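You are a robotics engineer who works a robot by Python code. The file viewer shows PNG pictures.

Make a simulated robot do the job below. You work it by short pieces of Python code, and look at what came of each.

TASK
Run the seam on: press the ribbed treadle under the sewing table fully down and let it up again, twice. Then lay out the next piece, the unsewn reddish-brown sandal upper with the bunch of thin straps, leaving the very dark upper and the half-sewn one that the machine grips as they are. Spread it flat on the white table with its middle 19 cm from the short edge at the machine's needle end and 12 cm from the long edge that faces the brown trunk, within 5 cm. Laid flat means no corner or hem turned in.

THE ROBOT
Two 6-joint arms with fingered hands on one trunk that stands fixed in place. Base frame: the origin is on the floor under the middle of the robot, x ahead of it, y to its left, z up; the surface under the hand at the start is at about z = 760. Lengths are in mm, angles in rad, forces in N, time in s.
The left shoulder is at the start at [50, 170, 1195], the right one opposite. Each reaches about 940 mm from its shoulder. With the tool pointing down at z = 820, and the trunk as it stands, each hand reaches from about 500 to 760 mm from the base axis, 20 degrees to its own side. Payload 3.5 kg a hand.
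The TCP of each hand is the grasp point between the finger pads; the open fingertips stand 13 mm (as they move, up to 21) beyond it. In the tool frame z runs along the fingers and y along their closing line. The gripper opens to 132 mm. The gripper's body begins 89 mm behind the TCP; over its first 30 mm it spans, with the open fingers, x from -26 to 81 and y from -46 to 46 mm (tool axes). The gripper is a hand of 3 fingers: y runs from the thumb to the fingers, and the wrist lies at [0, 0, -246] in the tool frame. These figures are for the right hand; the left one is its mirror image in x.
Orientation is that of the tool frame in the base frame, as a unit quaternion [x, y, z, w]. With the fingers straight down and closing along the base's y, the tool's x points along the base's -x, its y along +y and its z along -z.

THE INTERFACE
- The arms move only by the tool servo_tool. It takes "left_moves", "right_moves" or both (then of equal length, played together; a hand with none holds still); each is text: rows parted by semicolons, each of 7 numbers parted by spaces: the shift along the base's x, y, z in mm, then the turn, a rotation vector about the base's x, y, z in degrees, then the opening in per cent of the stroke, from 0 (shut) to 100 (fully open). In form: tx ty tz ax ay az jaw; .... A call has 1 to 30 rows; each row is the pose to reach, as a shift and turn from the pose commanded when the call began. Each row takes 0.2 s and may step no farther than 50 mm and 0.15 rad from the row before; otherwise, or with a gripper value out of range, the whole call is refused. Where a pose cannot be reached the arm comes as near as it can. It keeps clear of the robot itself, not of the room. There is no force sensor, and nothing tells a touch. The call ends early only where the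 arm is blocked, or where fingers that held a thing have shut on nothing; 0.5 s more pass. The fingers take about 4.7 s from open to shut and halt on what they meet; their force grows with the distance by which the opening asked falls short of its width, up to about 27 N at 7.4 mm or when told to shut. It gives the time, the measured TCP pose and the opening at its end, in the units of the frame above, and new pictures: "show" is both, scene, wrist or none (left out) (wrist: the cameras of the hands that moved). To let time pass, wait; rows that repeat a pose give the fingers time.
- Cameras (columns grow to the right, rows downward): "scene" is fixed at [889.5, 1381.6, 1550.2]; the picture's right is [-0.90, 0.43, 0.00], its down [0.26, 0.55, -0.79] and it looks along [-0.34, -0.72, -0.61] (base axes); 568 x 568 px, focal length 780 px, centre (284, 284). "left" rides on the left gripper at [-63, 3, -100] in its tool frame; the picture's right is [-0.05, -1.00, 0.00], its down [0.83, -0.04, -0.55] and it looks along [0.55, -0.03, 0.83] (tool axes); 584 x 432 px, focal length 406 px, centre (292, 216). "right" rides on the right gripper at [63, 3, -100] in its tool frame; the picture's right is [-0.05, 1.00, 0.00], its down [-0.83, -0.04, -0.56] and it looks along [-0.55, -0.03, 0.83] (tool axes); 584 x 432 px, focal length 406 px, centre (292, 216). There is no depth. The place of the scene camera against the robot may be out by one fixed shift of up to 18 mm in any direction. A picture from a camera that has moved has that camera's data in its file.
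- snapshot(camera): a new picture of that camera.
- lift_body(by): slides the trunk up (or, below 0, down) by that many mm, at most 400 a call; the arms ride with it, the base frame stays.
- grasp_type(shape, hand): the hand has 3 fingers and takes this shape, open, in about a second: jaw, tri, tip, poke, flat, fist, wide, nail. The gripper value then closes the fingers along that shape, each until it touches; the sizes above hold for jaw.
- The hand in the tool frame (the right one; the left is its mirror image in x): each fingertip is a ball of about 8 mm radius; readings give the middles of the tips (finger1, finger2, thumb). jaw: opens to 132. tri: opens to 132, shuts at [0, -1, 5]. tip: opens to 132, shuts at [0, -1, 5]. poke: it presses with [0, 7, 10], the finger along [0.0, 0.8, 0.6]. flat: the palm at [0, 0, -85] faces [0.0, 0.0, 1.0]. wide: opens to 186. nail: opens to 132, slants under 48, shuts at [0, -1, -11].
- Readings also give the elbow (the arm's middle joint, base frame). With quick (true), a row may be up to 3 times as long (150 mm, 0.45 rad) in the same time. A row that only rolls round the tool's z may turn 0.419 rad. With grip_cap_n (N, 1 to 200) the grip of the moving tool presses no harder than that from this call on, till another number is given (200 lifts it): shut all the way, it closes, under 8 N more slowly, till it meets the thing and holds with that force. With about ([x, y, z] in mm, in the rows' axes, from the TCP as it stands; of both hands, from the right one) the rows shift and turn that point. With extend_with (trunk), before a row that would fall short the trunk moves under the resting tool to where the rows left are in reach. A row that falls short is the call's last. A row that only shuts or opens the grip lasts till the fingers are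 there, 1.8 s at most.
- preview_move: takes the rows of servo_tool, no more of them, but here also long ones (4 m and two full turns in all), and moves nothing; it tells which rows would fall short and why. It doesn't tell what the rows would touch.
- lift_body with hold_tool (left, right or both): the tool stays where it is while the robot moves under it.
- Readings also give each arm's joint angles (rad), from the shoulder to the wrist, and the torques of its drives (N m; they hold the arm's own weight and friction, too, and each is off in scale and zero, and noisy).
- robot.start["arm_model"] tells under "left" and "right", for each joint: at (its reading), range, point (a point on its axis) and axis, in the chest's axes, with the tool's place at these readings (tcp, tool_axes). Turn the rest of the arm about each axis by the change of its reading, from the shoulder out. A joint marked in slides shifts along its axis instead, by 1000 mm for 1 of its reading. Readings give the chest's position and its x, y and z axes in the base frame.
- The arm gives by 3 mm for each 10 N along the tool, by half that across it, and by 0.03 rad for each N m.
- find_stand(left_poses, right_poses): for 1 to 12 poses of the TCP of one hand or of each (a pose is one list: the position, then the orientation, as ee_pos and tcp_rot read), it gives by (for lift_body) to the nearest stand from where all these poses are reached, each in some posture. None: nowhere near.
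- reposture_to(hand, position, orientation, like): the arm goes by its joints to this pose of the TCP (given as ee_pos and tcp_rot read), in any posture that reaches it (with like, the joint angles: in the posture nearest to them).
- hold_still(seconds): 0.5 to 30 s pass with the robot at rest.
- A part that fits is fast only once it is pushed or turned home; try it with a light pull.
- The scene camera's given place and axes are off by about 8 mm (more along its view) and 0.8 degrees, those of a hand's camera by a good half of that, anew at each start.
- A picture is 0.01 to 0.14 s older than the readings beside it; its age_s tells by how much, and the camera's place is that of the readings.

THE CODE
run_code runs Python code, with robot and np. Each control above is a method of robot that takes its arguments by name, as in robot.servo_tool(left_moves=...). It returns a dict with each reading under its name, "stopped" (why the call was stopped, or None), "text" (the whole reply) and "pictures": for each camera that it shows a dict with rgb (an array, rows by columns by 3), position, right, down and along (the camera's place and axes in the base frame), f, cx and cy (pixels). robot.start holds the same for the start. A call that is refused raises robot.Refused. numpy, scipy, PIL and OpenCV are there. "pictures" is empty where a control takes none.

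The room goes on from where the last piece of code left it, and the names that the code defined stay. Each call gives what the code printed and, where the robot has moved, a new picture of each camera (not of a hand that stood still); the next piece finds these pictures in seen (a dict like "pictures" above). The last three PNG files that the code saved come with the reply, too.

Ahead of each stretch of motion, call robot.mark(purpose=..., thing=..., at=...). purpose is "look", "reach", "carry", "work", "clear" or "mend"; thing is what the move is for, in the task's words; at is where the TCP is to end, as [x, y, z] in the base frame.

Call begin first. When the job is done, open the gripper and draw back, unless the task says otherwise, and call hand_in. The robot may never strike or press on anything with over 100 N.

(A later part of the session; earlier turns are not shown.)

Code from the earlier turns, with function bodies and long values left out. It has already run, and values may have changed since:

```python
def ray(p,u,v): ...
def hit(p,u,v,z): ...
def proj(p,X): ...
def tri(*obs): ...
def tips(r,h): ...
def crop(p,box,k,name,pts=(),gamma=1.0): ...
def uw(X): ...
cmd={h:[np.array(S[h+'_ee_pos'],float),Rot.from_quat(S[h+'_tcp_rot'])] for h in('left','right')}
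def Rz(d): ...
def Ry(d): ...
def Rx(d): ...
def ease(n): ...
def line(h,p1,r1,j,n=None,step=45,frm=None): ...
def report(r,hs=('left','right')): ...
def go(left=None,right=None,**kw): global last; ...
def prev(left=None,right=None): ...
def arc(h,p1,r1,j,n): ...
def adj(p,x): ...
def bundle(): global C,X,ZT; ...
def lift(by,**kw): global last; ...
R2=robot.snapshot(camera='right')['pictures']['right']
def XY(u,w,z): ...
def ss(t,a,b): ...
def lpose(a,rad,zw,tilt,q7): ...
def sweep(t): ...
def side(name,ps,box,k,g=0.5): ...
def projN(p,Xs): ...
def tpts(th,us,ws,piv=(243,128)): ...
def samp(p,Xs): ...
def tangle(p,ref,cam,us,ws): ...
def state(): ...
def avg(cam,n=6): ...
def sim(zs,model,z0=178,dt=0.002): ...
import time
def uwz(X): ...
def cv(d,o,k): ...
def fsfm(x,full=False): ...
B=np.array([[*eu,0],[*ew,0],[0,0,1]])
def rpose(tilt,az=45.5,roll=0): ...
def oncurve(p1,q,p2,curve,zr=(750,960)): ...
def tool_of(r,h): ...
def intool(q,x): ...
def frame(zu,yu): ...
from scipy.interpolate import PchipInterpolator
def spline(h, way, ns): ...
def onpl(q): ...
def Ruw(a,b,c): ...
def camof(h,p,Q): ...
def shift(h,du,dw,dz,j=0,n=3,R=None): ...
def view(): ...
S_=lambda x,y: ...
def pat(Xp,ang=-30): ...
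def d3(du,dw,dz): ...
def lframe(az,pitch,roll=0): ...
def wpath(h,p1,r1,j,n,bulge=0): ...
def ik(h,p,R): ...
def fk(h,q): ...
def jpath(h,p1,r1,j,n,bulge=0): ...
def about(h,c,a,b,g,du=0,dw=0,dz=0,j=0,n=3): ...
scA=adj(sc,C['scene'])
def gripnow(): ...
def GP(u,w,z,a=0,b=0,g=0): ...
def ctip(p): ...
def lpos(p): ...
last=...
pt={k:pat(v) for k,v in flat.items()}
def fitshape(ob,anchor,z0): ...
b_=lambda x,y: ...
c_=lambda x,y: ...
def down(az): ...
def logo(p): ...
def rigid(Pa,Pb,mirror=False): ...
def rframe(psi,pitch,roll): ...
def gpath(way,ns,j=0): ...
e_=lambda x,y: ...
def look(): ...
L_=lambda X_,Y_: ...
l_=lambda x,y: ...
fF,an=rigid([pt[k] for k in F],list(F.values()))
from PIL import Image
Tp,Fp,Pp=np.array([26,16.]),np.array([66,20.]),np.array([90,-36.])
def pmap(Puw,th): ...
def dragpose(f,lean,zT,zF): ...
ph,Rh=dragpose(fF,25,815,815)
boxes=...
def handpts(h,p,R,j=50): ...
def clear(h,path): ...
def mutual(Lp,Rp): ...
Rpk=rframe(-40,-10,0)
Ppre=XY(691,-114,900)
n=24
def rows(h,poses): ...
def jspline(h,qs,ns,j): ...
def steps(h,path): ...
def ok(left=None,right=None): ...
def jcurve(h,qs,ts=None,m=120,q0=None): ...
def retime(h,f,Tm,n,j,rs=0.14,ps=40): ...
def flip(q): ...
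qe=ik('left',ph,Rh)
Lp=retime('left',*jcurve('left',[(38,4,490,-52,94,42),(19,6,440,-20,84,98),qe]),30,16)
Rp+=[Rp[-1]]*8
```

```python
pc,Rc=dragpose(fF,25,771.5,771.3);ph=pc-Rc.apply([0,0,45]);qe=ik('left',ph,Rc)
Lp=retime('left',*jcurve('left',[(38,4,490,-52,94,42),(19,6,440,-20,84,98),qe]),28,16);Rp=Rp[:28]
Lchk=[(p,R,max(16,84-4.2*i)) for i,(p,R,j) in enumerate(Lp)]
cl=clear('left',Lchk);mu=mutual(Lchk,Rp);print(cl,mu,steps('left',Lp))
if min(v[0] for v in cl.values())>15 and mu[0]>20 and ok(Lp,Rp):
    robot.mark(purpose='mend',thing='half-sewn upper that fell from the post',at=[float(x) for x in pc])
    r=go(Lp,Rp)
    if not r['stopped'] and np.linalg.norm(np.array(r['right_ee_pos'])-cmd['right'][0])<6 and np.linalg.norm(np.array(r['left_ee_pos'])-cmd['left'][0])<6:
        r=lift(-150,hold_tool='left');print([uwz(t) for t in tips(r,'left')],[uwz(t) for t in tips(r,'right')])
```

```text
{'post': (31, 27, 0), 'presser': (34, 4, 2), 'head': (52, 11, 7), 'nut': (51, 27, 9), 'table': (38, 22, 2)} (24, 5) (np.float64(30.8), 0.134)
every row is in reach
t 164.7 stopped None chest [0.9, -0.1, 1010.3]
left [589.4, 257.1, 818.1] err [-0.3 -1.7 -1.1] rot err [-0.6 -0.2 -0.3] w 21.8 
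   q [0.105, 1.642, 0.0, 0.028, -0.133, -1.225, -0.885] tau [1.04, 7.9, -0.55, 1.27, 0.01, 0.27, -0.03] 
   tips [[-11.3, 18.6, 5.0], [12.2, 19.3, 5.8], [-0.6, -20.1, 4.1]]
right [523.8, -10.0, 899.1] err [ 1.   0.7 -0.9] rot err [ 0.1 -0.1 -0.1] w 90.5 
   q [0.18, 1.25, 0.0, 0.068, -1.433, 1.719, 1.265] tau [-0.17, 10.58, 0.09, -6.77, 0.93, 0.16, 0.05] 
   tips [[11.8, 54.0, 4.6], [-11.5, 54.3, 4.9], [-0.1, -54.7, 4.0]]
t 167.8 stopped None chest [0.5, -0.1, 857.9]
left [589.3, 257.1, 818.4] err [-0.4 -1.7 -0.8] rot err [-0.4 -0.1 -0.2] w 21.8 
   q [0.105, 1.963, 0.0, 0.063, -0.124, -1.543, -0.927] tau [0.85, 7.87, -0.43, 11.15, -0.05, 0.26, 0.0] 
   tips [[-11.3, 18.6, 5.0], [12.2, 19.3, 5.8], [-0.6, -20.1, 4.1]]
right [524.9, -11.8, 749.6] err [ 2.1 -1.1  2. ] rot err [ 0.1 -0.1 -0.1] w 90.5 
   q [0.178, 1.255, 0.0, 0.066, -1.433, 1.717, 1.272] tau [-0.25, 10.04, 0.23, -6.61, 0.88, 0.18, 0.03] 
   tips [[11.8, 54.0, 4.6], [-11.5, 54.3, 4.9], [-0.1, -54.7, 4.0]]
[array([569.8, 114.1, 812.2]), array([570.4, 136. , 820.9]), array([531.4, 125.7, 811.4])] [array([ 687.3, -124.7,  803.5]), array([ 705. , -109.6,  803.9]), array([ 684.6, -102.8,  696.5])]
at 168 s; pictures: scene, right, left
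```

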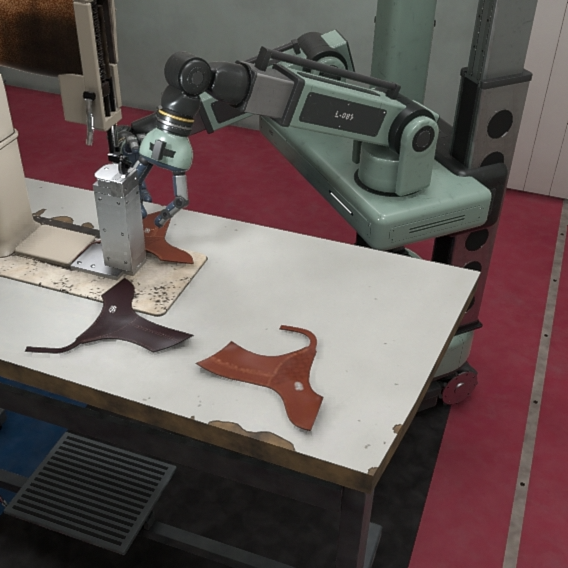

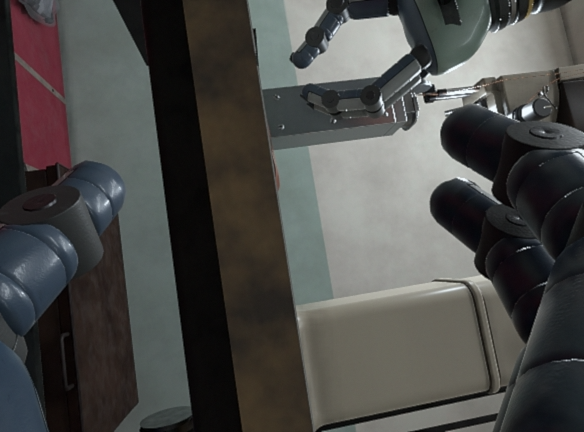

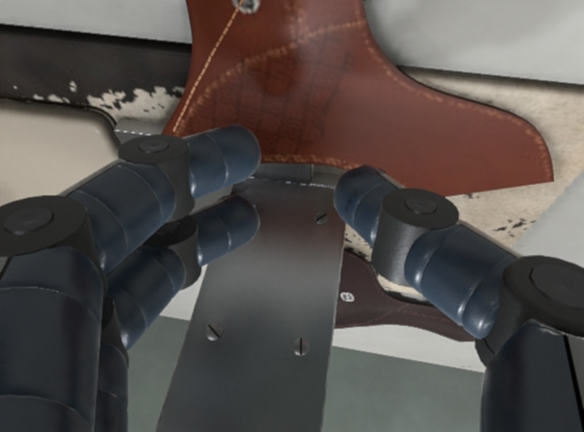

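```python
Lh=adj(avg('left',4),C['left'])
crop(Lh,(120,0,584,260),2.5,'a.png',[XY(*fF(Tp),766),XY(*fF(Fp),766)]+[XY(*fF(pt[k]),765) for k in pt],0.8)
for q in [(553,181),(455,194),(520,117),(385,62),(248,3),(330,166),(270,165),(192,50),(165,135)]: print(q,uwz(hit(Lh,*q,766)))
```

```text
(553, 181) [451.6 164.2 766. ]
(455, 194) [485.5 181.2 766. ]
(520, 117) [478.5 133.4 766. ]
(385, 62) [529.1 117.  766. ]
(248, 3) [574.4 101.3 766. ]
(330, 166) [543.3 173.4 766. ]
(270, 165) [571.3 178.3 766. ]
(192, 50) [596.8 120.4 766. ]
(165, 135) [620. 167. 766.]
at 168 s; pictures: a.png
```

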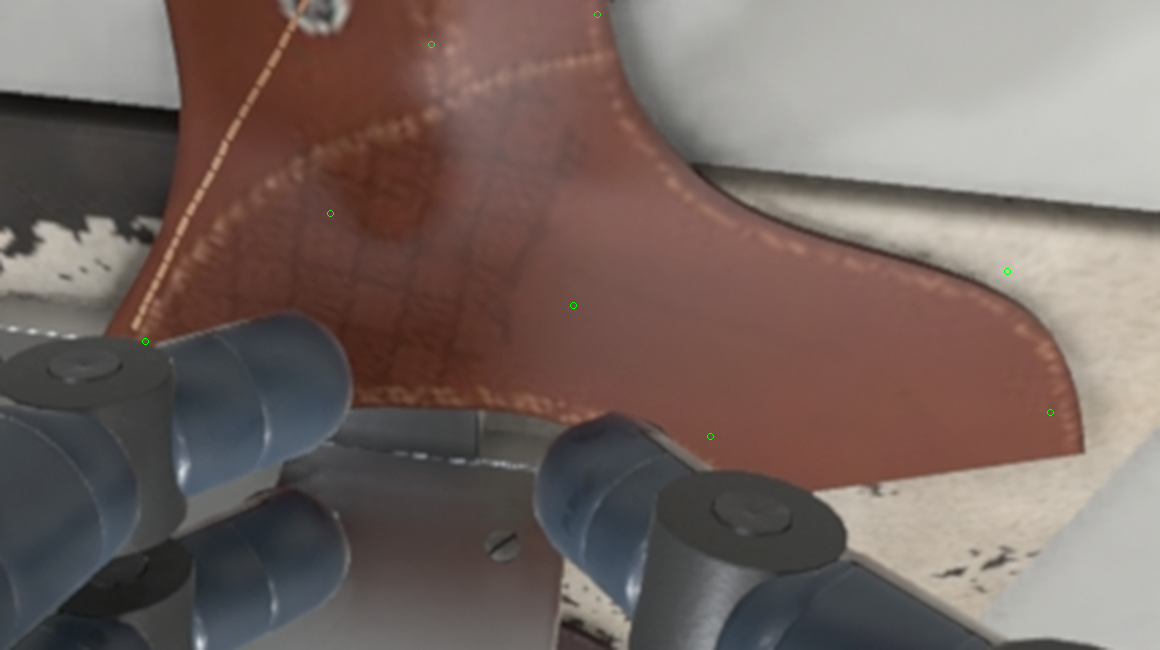

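```python
Tp,Fp=np.array([30,14.]),np.array([70,18.])
P0=np.array([568,82.])
def dpath(way,ns,j=16):
    T=np.r_[0,np.cumsum(ns)];Y=np.array(way,float);f=PchipInterpolator(np.r_[-1,T,T[-1]+1],np.r_[Y[:1],Y,Y[-1:]])
    return [(*dragpose(pmap(f(t)[:2],f(t)[2]),*f(t)[3:]),j) for t in range(1,T[-1]+1)]
w0=(*P0,-24,25,771.7,771.5)
pc,Rc=dragpose(pmap(P0,-24),*w0[3:])
Lp=line('left',pc,Rc,16,n=5)
Dp=dpath([w0,(566,52,-23,24,769.6,768.7),(585,5,-12,16,768.6,768.5),(620,-28,5,6,768.6,768.5)],[4,5,6])
print(clear('left',Lp+Dp),mutual(Dp,[(*cmd['right'],70)]*len(Dp)),pmap([620,-28],5)(Tp),pmap([620,-28],5)(Fp))
if ok(Lp+Dp):
    robot.mark(purpose='mend',thing='half-sewn upper that fell from the post',at=[float(x) for x in Dp[-1][0]])
    r=go(Lp,show='wrist');print([uwz(t) for t in tips(r,'left')]);Lc=r['pictures']['left']
    tq=r['left_joint torques']
    if tq[1]<7.4 or tq[5]<0.12 or tq[5]>0.4:
        r=go(Dp);print([uwz(t) for t in tips(r,'left')])
    Image.fromarray(Lc['rgb']).save('a.png')
```

```text
{'post': (7, 4, 0), 'presser': (47, 2, 6), 'head': (58, 4, 9), 'nut': (33, 4, 9), 'table': (-2, 11, 2)} (103, 14) [555.9  16.6] [595.4  24.1]
every row is in reach
t 169.3 stopped None chest [-0.0, -0.3, 858.0]
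left [607.3, 272.3, 781.4] err [-1.2 -1.9  2.8] rot err [-0.3 -0.1 -0.3] w 22.1 
   q [0.133, 1.876, 0.0, 0.068, -0.115, -1.454, -0.942] tau [1.38, 4.8, -0.64, 9.93, 0.0, 0.09, -0.01] 
   tips [[-12.1, 18.8, 4.7], [12.2, 19.3, 5.8], [-0.1, -18.6, 3.0]]
[array([572.2, 136.7, 775.2]), array([572.6, 159.5, 783.8]), array([534.9, 149.1, 775.9])]
t 172.9 stopped None chest [0.3, -0.2, 857.9]
left [536.2, 170.5, 776.2] err [-0.3 -0.7  2.1] rot err [ 0.1 -0.3 -0. ] w 20.8 
   q [-0.038, 1.908, 0.0, 0.075, -0.082, -1.829, -0.271] tau [0.17, 5.31, -0.57, 6.44, 0.53, -0.2, 0.11] 
   tips [[-12.1, 18.8, 4.7], [12.2, 19.3, 5.8], [0.3, -19.4, 4.9]]
[array([595.7,  23.3, 771.4]), array([584.7,  45. , 772.7]), array([556.2,  16.3, 770.2])]
at 173 s; pictures: scene, left, a.png
```

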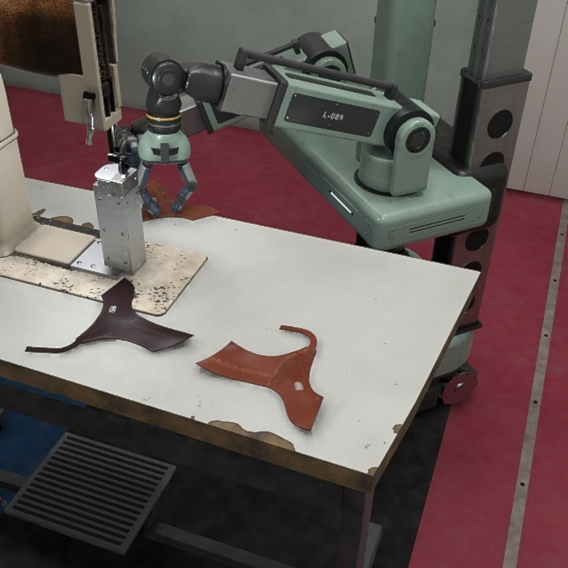

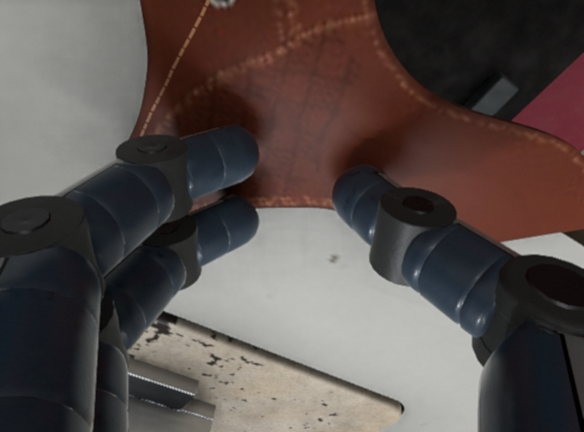

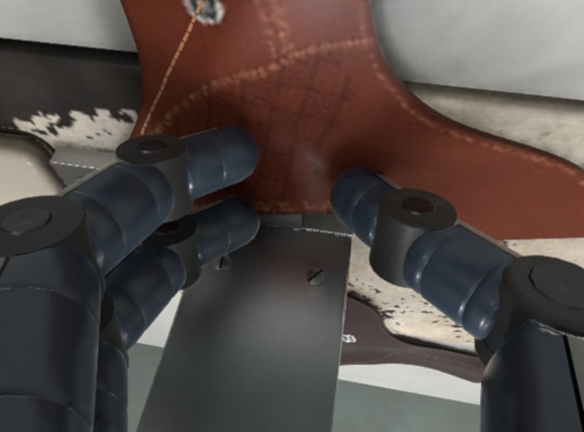

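```python
Re_=adj(avg('right',5),C['right']);Le_=adj(avg('left',4),C['left']);Se_=avg('scene',6)
fE=pmap([620,-31],5)
crop(Re_,(150,20,400,300),4,'a.png',[XY(*fE(pt[k]),762) for k in ['a','b','logo','c','g','h']]+[XY(620,-31,762)],0.55)
crop(Se_,(110,160,250,250),8,'b.png',(),0.8)
print({k:fE(pt[k]) for k in pt})
for q in [(222,0),(378,30),(425,90),(148,60),(300,208),(505,240),(584,232)]: print(q,uwz(hit(Le_,*q,762)))
print(uwz(Re_['position']))
```

```text
{'a': array([658.7, -96.8]), 'b': array([665.2, -35. ]), 'logo': array([614.3, -13. ]), 'c': array([478.3, -12.7]), 'd': array([513.9,  26.3]), 'e': array([607.8,  72. ]), 'g': array([576.3, -23.9]), 'h': array([507.6, -26.8]), 'k': array([591.3,  -9. ])}
(222, 0) [614.1  -5.4 762. ]
(378, 30) [577.8 -19.8 762. ]
(425, 90) [557.6 -14.5 762. ]
(148, 60) [625.1  18.5 762. ]
(300, 208) [564.5  38.8 762. ]
(505, 240) [497.6  11.2 762. ]
(584, 232) [479.3  -5.7 762. ]
[ 712.3 -226.9  737.3]
at 173 s; pictures: a.png, b.png
```

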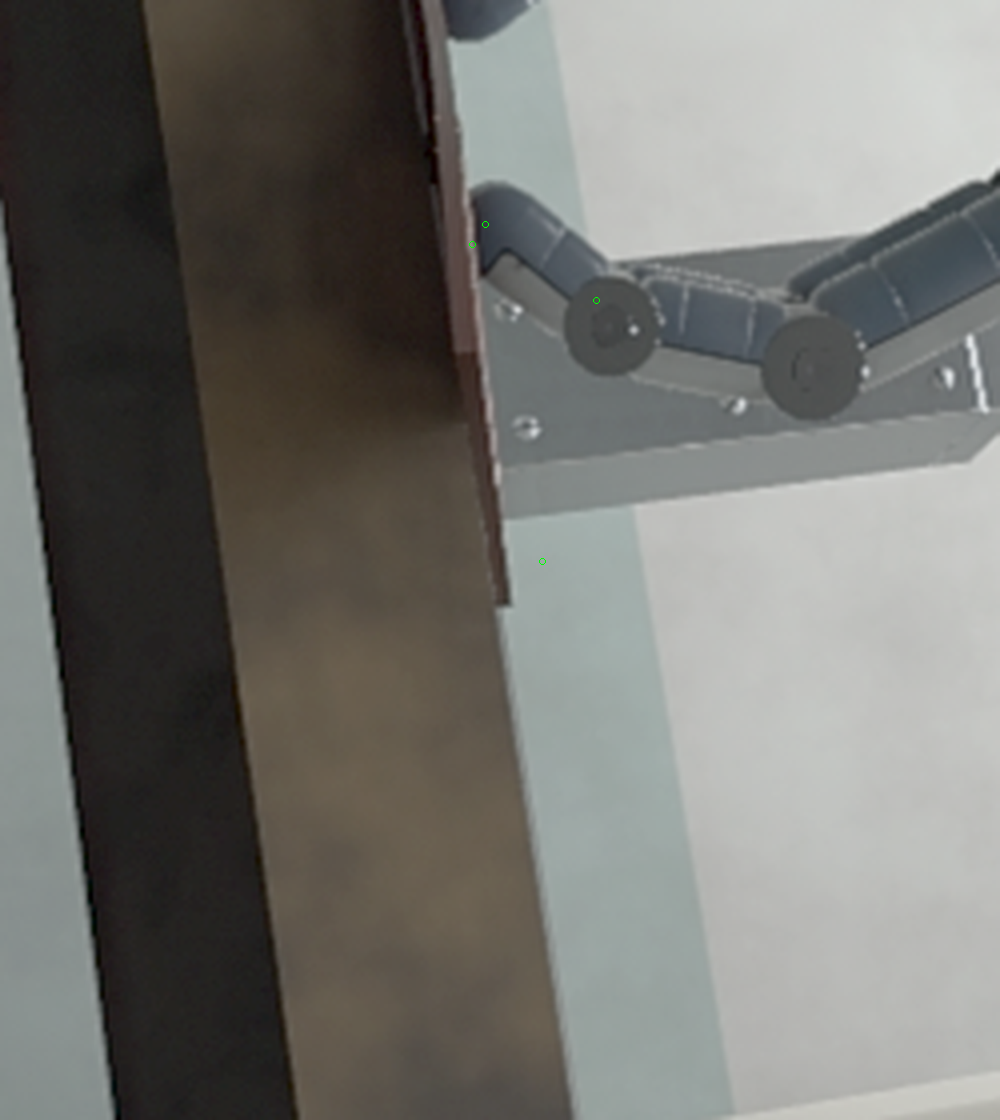

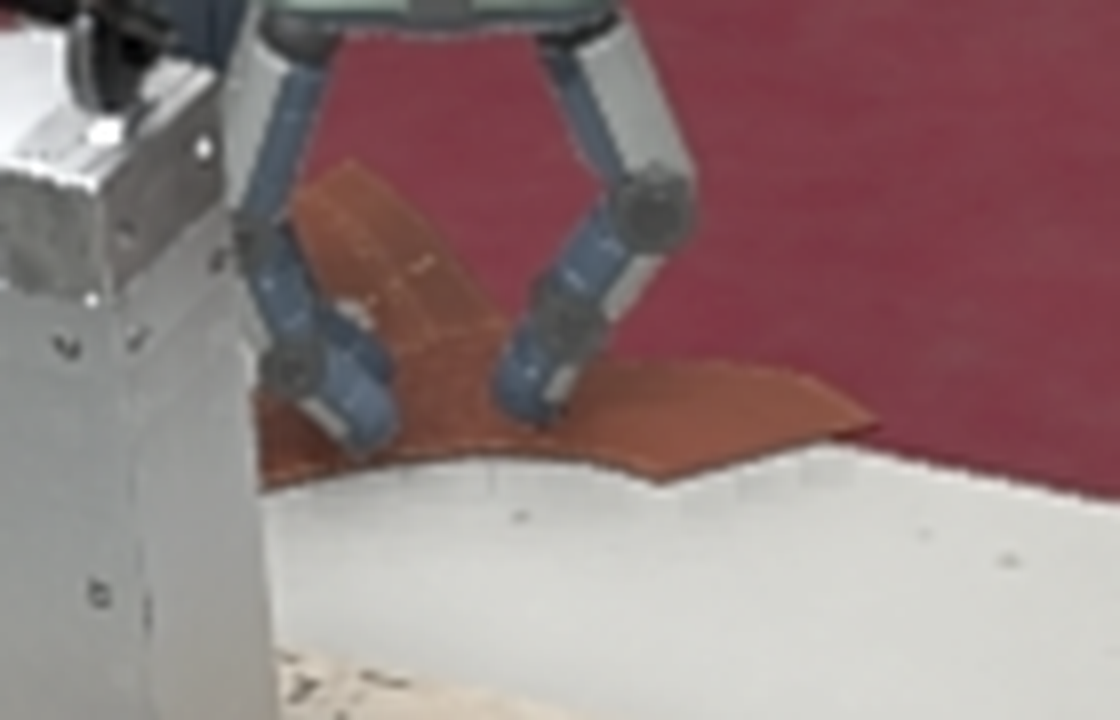

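```python
Xa,er=tri((Re_,266.8,108.3),(scA,153.8,180));print(uwz(Xa),er)
for z in(755,757,759): print('b',uwz(hit(Re_,275.8,171.3,z)))
for k,q in dict(c=(110+878/8,160+422/8),d=(110+660/8,160+482/8),logo=(110+350/8,160+318/8)).items(): print(k,uwz(hit(scA,*q,762)))
o,d_=ray(Re_,275.8,171.3)
for t in range(180,220,5): print(t,uwz(o+d_/np.linalg.norm(d_)*t),np.linalg.norm(o+d_/np.linalg.norm(d_)*t-Xa))
```

```text
[662.1 -96.4 750.6] [0.3, 0.3]
b [672.9 -49.3 755. ]
b [668.5 -29.2 757. ]
b [664.   -9.1 759. ]
c [482.4 -14.  762. ]
d [518.6  28.1 762. ]
logo [617.7 -11.1 762. ]
180 [673.5 -52.  754.7] 46.04793362349844
185 [672.5 -47.2 755.2] 50.55901390575087
190 [671.4 -42.3 755.7] 55.15447020187668
195 [670.3 -37.5 756.2] 59.814858349556374
200 [669.2 -32.6 756.7] 64.52611080411778
205 [668.2 -27.8 757.1] 69.27785123423703
210 [667.1 -22.9 757.6] 74.06228708162388
215 [666.  -18.  758.1] 78.87346869441372
at 173 s; pictures: none, as the robot has not moved
```

```python
g0=(*uwz(cmd['right'][0]+cmd['right'][1].apply([0,0,5.5])),-40,-10,0)
gp=(621,-29,759,-40,-6,0)
Rp=gpath([g0,(664,-81,753.5,-40,-7,0),gp],[5,7],j=20)
print(clear('right',Rp),mutual([(*cmd['left'],16)]*len(Rp),Rp))
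Rp+=[(*Rp[-1][:2],0)]
if ok(right=Rp):
    robot.mark(purpose='mend',thing='half-sewn upper that fell from the post',at=[float(x) for x in Rp[-1][0]])
    r=go(right=Rp,grip_cap_n=8)
    if r['right_width']>3: r=go(right=Rp[-1:])
    print([uwz(t) for t in tips(r,'right')])
```

```text
{'post': (197, 11, 1), 'presser': (258, 11, 1), 'head': (295, 11, 1), 'nut': (277, 11, 1), 'table': (17, 11, 2)} (43, 11)
every row is in reach
t 177.7 stopped None chest [0.3, -0.2, 857.9]
right [534.2, 94.3, 760.8] err [2.2 0.8 2.4] rot err [0.3 0.1 0.1] w 0.0 
   q [-0.044, 1.312, 0.0, 0.061, -1.433, 1.484, 1.304] tau [-1.3, 10.56, 0.23, -5.85, 0.8, 0.19, 0.06] 
   tips [[12.4, 5.9, 6.3], [-12.0, 6.0, 6.0], [0.5, -9.0, 4.6]]
[array([612.3, -34.8, 767.4]), array([631.2, -19.3, 767.4]), array([621.4, -27.2, 752.4])]
at 178 s; pictures: scene, right
```

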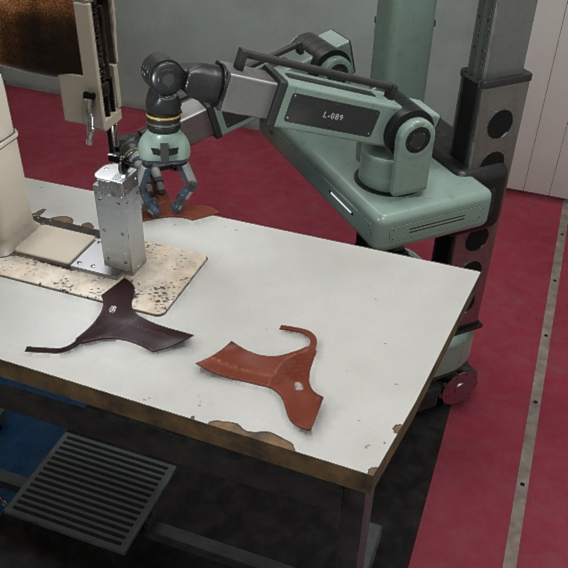

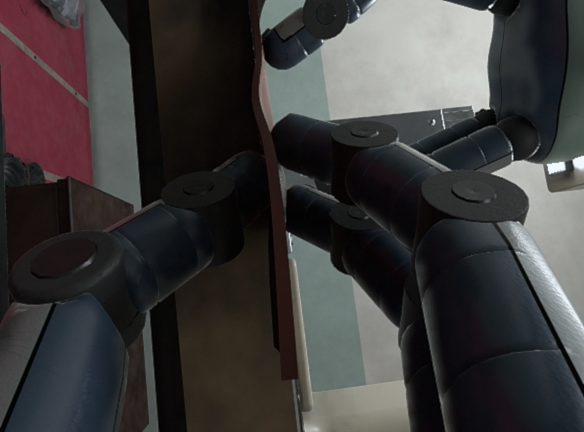

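```python
Pv,Rv=XY(415,250,955),lframe(-22,12,0)
q0=ik('left',*cmd['left']);q1=ik('left',cmd['left'][0]+[0,0,35],cmd['left'][1]);qv=ik('left',Pv,Rv);qv[5]%=360;print(q0,q1,qv)
Lp=retime('left',*jcurve('left',[q1,(24,22,520,-22,108,138),qv],[0.22,1,1]),22,85)
Lp[0]=(*Lp[0][:2],16)
gh=(628,38,962,-40,-16,-6)
Rp=[(*cmd['right'],0)]*7+gpath([gp,(624,-27,812,-40,-10,-2),gh],[5,10])
for a,b in zip(Lp,Rp): print(uwz(a[0]),uwz(b[0]))
Lchk=[(p,R,min(85,16+4.3*i)) for i,(p,R,j) in enumerate(Lp)]
cl=clear('left',Lchk[1:]);cr=clear('right',Rp);mu=mutual(Lchk,Rp);print(cl,cr,mu,steps('left',Lp),steps('right',Rp))
good=ok(Lp,Rp)
```

```text
[ -2.1  19.1 495.2   4.6 104.8 105.6] [ -2.1  22.9 507.8   4.7 108.5 105.9] [ 48.6  12.8 674.5 -82.9 116.8 171.6]
[572.8  25.1 796.6] [624.4 -33.2 758.4]
[566.   37.9 809.7] [624.4 -33.2 758.4]
[549.5  55.6 809.3] [624.4 -33.2 758.4]
[533.   71.1 809.8] [624.4 -33.2 758.4]
[517.6  84.6 811.6] [624.4 -33.2 758.4]
[504.   96.2 814.6] [624.4 -33.2 758.4]
[493.1 106.  819.1] [624.4 -33.2 758.4]
[486.  114.1 824.9] [624.6 -33.1 762. ]
[482.2 122.5 831.7] [625.2 -32.8 771.1]
[479.9 131.3 839.2] [625.9 -32.4 783.8]
[478.1 140.5 847.6] [626.7 -31.8 797.8]
[476.2 150.2 856.6] [627.3 -31.1 811. ]
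[473.9 160.2 866.2] [627.8 -28.8 825. ]
[470.8 170.6 876.3] [628.4 -23.5 842.1]
[466.7 181.2 886.8] [628.9 -16.1 861.1]
[461.6 192.1 897.5] [629.4  -7.2 881.1]
[455.4 203.  908.4] [629.9   2.3 900.9]
[447.9 214.  919.4] [630.3  11.7 919.5]
[439.3 225.  930.4] [630.7  20.3 935.8]
[429.5 236.  941.2] [631.   27.4 948.8]
[420.2 245.1 950.3] [631.2  32.2 957.4]
[414.9 249.9 955. ] [631.3  33.9 960.5]
{'post': (7, 11, 0), 'presser': (7, 13, 0), 'head': (38, 3, 9), 'nut': (26, 1, 9), 'table': (31, 3, 2)} {'post': (136, 21, 2), 'presser': (146, 21, 2), 'head': (122, 21, 1), 'nut': (95, 21, 1), 'table': (13, 0, 1)} (45, 0) (np.float64(24.2), 0.085) (np.float64(22.0), 0.02)
left hand would fall short: row 21, 22 (row 21: joint 5 at its end (1 is at the shoulder); short by 9.0 mm and 0.035 rad; the last pose is in reach with the trunk moved by 100.0 mm; with extend_with the robot looks for a place from which the rows are in reach)
at 178 s; pictures: scene
```

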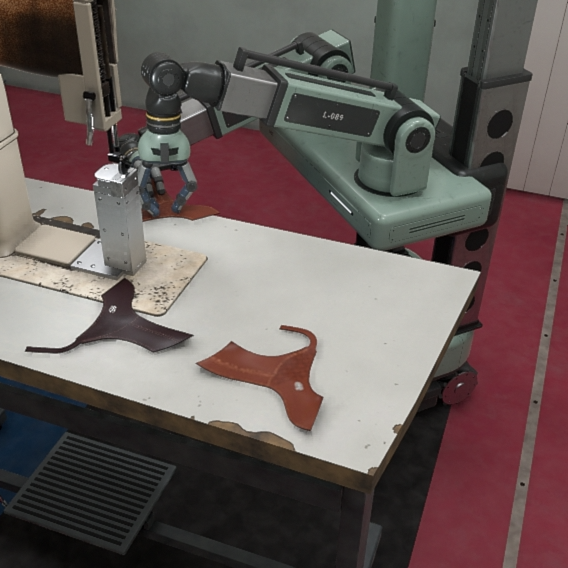

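```python
Pv,Rv=XY(385,300,955),lframe(3,14,180)
qv=ik('left',Pv,Rv);print(qv)
Lp=retime('left',*jcurve('left',[q1,(28,22,505,-22,102,62),qv],[0.22,1,1]),25,80)
Lp[0]=(*Lp[0][:2],16)
Rp=[(*cmd['right'],0)]*9+gpath([gp,(624,-27,812,-40,-10,-2),gh],[6,10])
Lchk=[(p,R,min(80,16+4.3*i)) for i,(p,R,j) in enumerate(Lp)]
cl=clear('left',Lchk[1:]);cr=clear('right',Rp);mu=mutual(Lchk,Rp);print(cl,cr,mu,steps('left',Lp),steps('right',Rp))
print([uwz(a[0]) for a in Lp[::3]])
if min(v[0] for v in cl.values())>18 and mu[0]>20 and steps('left',Lp)[1]<0.149 and ok(Lp,Rp):
    robot.mark(purpose='mend',thing='half-sewn upper, back under the roller foot',at=[float(x) for x in XY(568,100,938)])
    r=go(Lp,Rp);gcur=gh;time.sleep(0.7)
```

```text
[ 53.1  14.5 629.6 -77.5  97.8 -13.1]
{'post': (25, 6, 1), 'presser': (33, 9, 7), 'head': (47, 3, 9), 'nut': (30, 2, 9), 'table': (29, 2, 2)} {'post': (136, 24, 2), 'presser': (146, 24, 2), 'head': (122, 24, 1), 'nut': (95, 24, 1), 'table': (13, 0, 1)} (51, 0) (np.float64(34.6), 0.133) (np.float64(22.2), 0.017)
[array([573.2,  25.3, 808.7]), array([538.7,  67.7, 807.4]), array([502. , 104.8, 809.8]), array([469.4, 133.3, 817.5]), array([451.7, 157.5, 832.7]), array([442.2, 190.5, 856.6]), array([429.8, 228.9, 887.8]), array([408.9, 269.3, 924.4]), array([384.9, 299.9, 955. ])]
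every row is in reach
t 183.3 stopped None chest [0.5, 0.2, 857.8]
left [595.2, 498.6, 954.9] err [ 0.4 -0.4 -0.1] rot err [ 0.1  0.4 -0.1] w 104.1 
   q [0.925, 1.826, 0.0, 0.209, 1.346, -1.71, 1.805] tau [1.34, 10.14, -0.63, 7.79, 1.15, 0.03, 0.0] 
   tips [[-12.5, 60.1, 5.2], [12.1, 60.5, 5.3], [0.1, -62.0, 4.4]]
right [586.1, 137.0, 962.6] err [2.1 0.4 2.1] rot err [ 0.2 -0.1 -0.1] w 0.0 
   q [-0.136, 1.641, 0.0, 0.103, -1.295, 1.344, 1.681] tau [-0.76, 12.73, -0.08, 2.56, 1.05, -0.22, 0.08] 
   tips [[12.4, 5.9, 6.3], [-12.0, 6.0, 6.0], [0.5, -9.0, 4.6]]
at 183 s; pictures: scene, right, left
```

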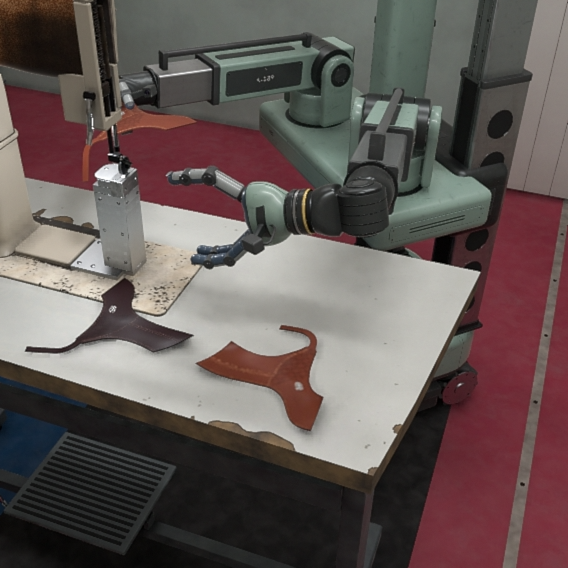

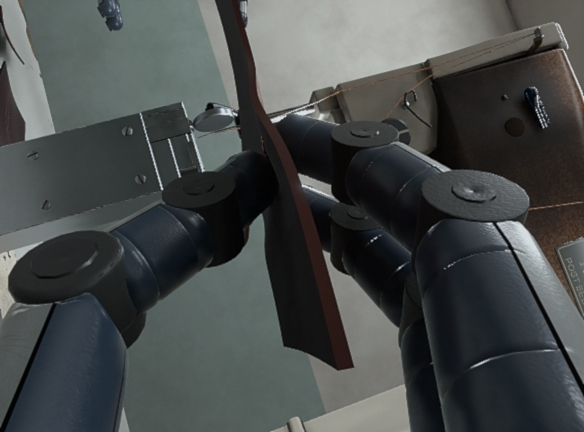

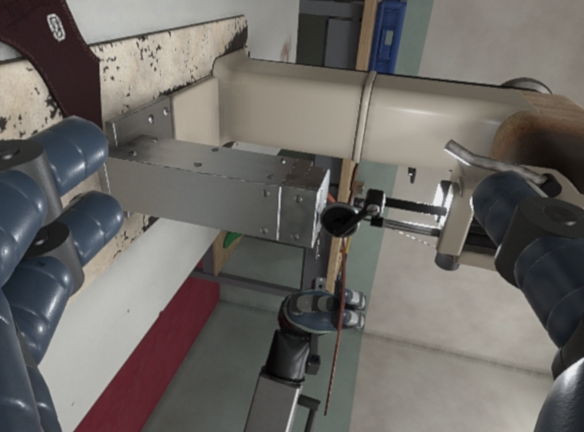

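```python
L1=adj(avg('left',5),C['left']);R1=adj(avg('right',4),C['right']);S1=avg('scene',8)
crop(L1,(280,150,390,430),5,'a.png',(),0.7);Image.fromarray(np.rot90(np.array(Image.open('a.png')))).save('a.png')
crop(S1,(70,90,210,200),8,'b.png',(),0.8)
crop(R1,(140,0,340,220),5,'c.png',(),0.55)
```

```text
at 183 s; pictures: a.png, b.png, c.png
```

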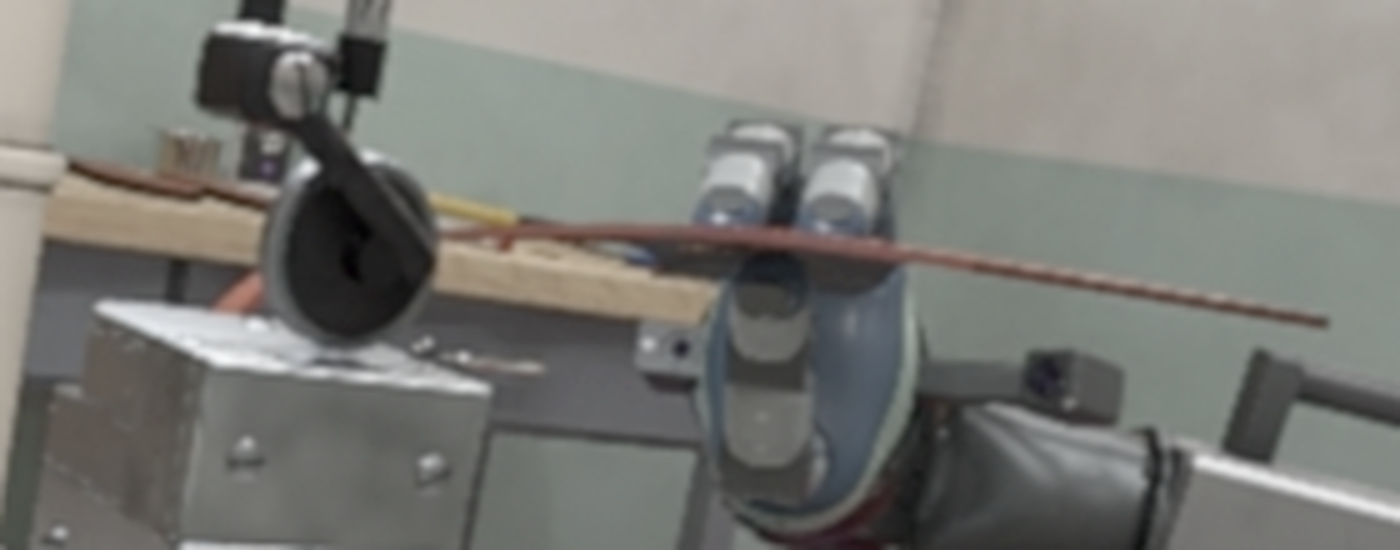

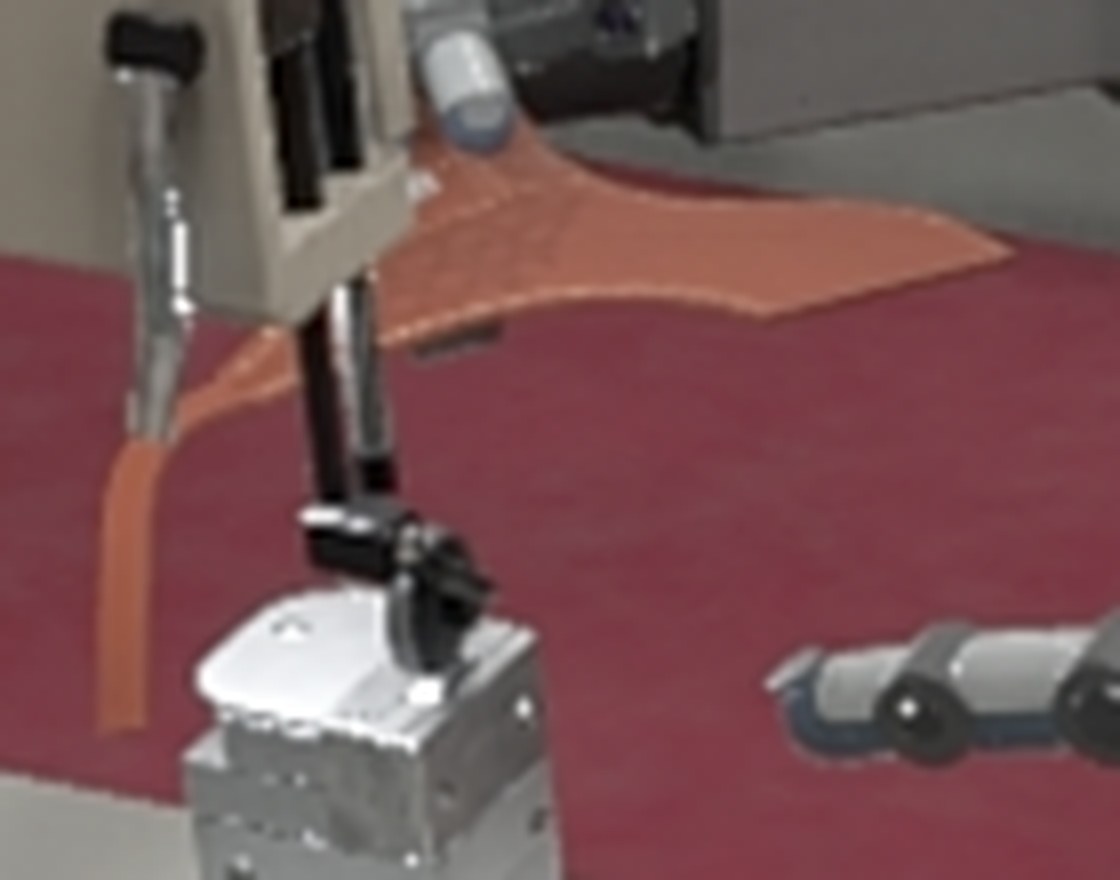

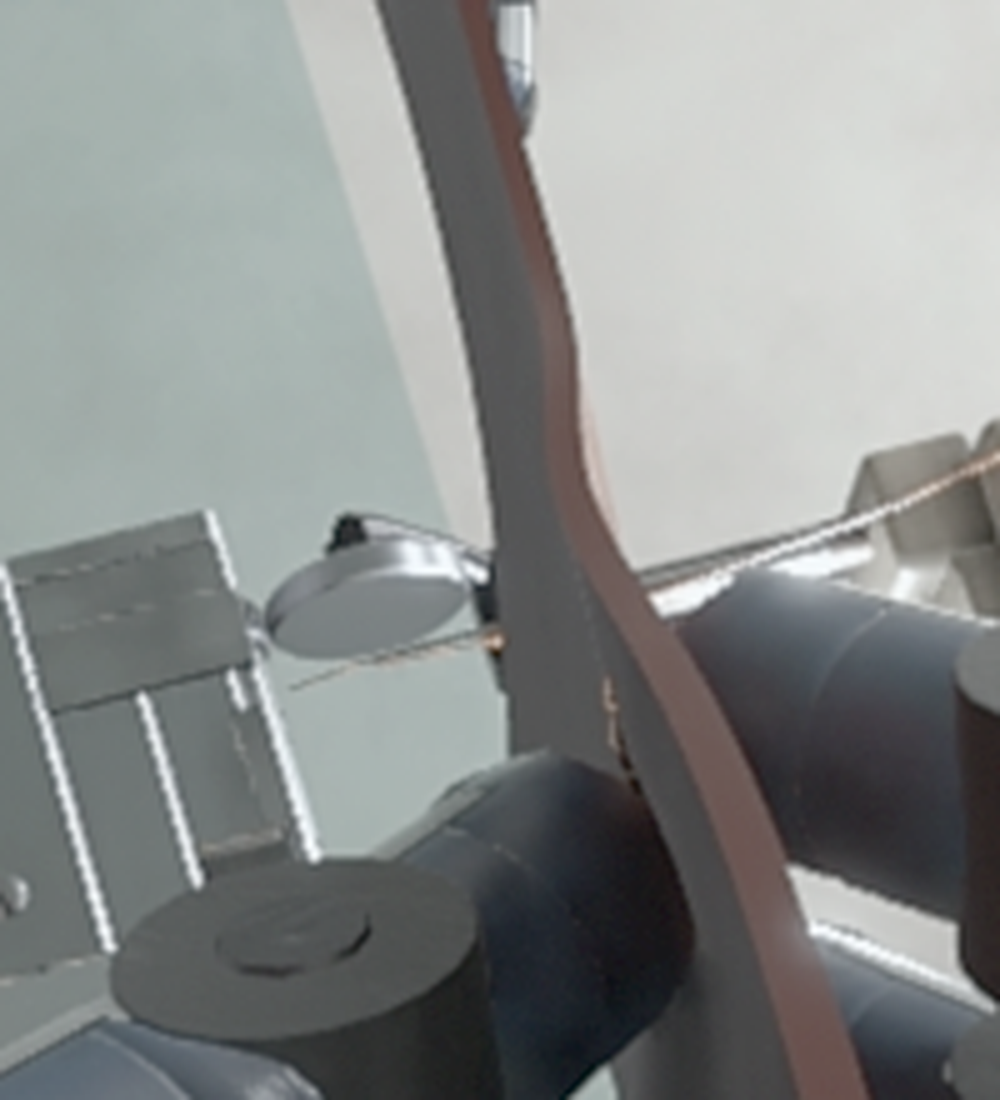

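```python
def Lrot(X,Y): return (280+(549-Y)/5,150+X/5)
def Sc(X,Y): return (70+X/8,90+Y/8)
cur=[Lrot(*q) for q in [(1328,322),(1100,285),(900,250),(800,238),(700,231),(600,230),(520,232),(440,237),(340,255),(260,285),(225,305),(150,390)]]
print('c',uwz(tri((L1,*cur[0]),(scA,*Sc(1015,253)))[0]),tri((L1,*cur[0]),(scA,*Sc(1015,253)))[1])
edge=[]
for q in [(1015,253),(768,318),(700,300),(600,295),(500,312),(440,330),(385,348),(295,388),(240,405),(190,432),(160,480),(150,600),(145,725)]:
    X,er=oncurve(scA,Sc(*q),L1,cur,zr=(880,1000));edge.append(X);print(q,uwz(X),er,(proj(R1,X)-[140,0])*5)
print('grip',uwz(np.mean(tips(last,'right'),0)))
X,er=tri((L1,*Lrot(335,345)),(R1,140+266/5,628/5));print('nip',uwz(X),er)
X,er=tri((L1,*Lrot(335,345)),(scA,*Sc(430,672)));print('nip',uwz(X),er)
X,er=tri((L1,*Lrot(355,100)),(scA,*Sc(375,492)));print('needle clamp',uwz(X),er)
for q in [(290,688),(490,636)]:
    o,d_=ray(R1,140+q[0]/5,q[1]/5);o_,d2=uwz(o),B@d_;print('needle',o_+d2*(199-o_[1])/d2[1])
for q in [(430,345),(465,358),(540,368),(345,355)]: print(q,uwz(hit(L1,*Lrot(*q),941)))
```

```text
c [487.5  52.3 974.2] [0.1, 0.1]
(1015, 253) [487.5  52.5 974.2] 0.4 [ 243.9 -908.8]
(768, 318) [522.3  95.4 972.8] 0.2 [393.3 -76. ]
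(700, 300) [538.9  92.7 972.5] 0.2 [440.   66.4]
(600, 295) [559.8  95.9 971.2] 0.1 [493.4 298.9]
(500, 312) [577.2 106.2 969. ] 0.1 [524.4 528. ]
(440, 330) [586.9 113.9 966.8] 0.1 [530.6 657.1]
(385, 348) [595.6 121.2 964.5] 0.1 [533.7 768.3]
(295, 388) [608.7 135.3 959.8] 0.1 [525.4 933.7]
(240, 405) [618.4 140.9 956.8] 0.2 [ 524.5 1036.7]
(190, 432) [626.4 147.8 952.5] 0.1 [ 508.1 1125.7]
(160, 480) [626.8 159.8 947.5] 0.1 [ 468.6 1154.2]
(150, 600) [616.3 184.4 935. ] 0.1 [ 355.8 1124.9]
(145, 725) [609.5 202.  917.5] 9.1 [ 226.4 1130.3]
grip [629.   39.5 965.1]
nip [543.5 199.8 942.8] [1.2, 1.2]
nip [543.4 200.9 943.3] [1.0, 1.0]
needle clamp [551.5 200.1 979.3] [0.5, 0.5]
needle [552.8 199.  942.5]
needle [552.7 199.  971.2]
(430, 345) [583.2 157.  941. ]
(465, 358) [571.  157.6 941. ]
(540, 368) [570.1 142.2 941. ]
(345, 355) [555.9 190.4 941. ]
at 183 s; pictures: none, as the robot has not moved
```

```python
E0=XY(600,126,963);base=[cmd['right'][0].copy(),cmd['right'][1]]
def epose(u,w,z,a,b,g=0):
    Q=Ruw(a,b,g);return XY(u,w,z)+Q.apply(base[0]-E0),Q*base[1],0
print(uwz(XY(0,0,0)+Ruw(0,-4,0).apply(d3(100,0,0))),uwz(XY(0,0,0)+Ruw(8,0,0).apply(d3(0,100,0))))
ecur=(543,185,947,8,-4,-2)
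Rp=spline('right',[epose(594,168,958,7,-3,-1),epose(566,180,953,8,-4,-2),epose(*ecur)],[5,4,5])
print(clear('right',Rp),uwz(Rp[-1][0]),ik('right',*Rp[-1][:2]))
sv=last['chest position'];last['chest position']=[0,0,531];print('low trunk',ik('right',*Rp[-1][:2]),ik('right',*epose(543,215,944,8,-4,-2)[:2]));last['chest position']=sv
if ok(right=Rp):
    r=go(right=Rp);time.sleep(0.6)
def look2():
    global L2,R2,S2
    L2=adj(avg('left',5),C['left']);R2=adj(avg('right',4),C['right']);S2=avg('scene',8)
    crop(L2,(280,150,390,430),5,'a.png',(),0.7);Image.fromarray(np.rot90(np.array(Image.open('a.png')))).save('a.png')
    crop(S2,(70,110,210,220),8,'b.png',(),0.8)
    crop(R2,(140,0,340,220),5,'c.png',[XY(543.5,200,943)],0.55)
look2()
```

```text
[99.7 -0.   7. ] [-0.  99.  13.9]
{'post': (67, 12, 1), 'presser': (71, 13, 1), 'head': (89, 7, 1), 'nut': (70, 7, 1), 'table': (65, 12, 9)} [571.2  92.8 933.9] [ 17.2  -0.4 539.7 110.9  70.1 -10.5]
low trunk [ 17.2  30.9 628.7  97.1  62.3  22.8] [ 18.6  29.4 650.2  97.2  61.3  21. ]
every row is in reach
t 186.6 stopped None chest [0.5, 0.2, 857.8]
right [584.5, 219.8, 935.5] err [ 2.1 -0.9  1.6] rot err [ 0.1  0.1 -0.4] w 0.0 
   q [-0.298, 1.564, 0.0, 0.12, -1.204, 1.218, 1.388] tau [-0.88, 12.43, 0.11, 0.25, 0.96, -0.09, 0.02] 
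   tips [[12.4, 5.9, 6.3], [-12.0, 6.0, 6.0], [0.5, -9.0, 4.6]]
at 187 s; pictures: scene, right, a.png, b.png, c.png
```

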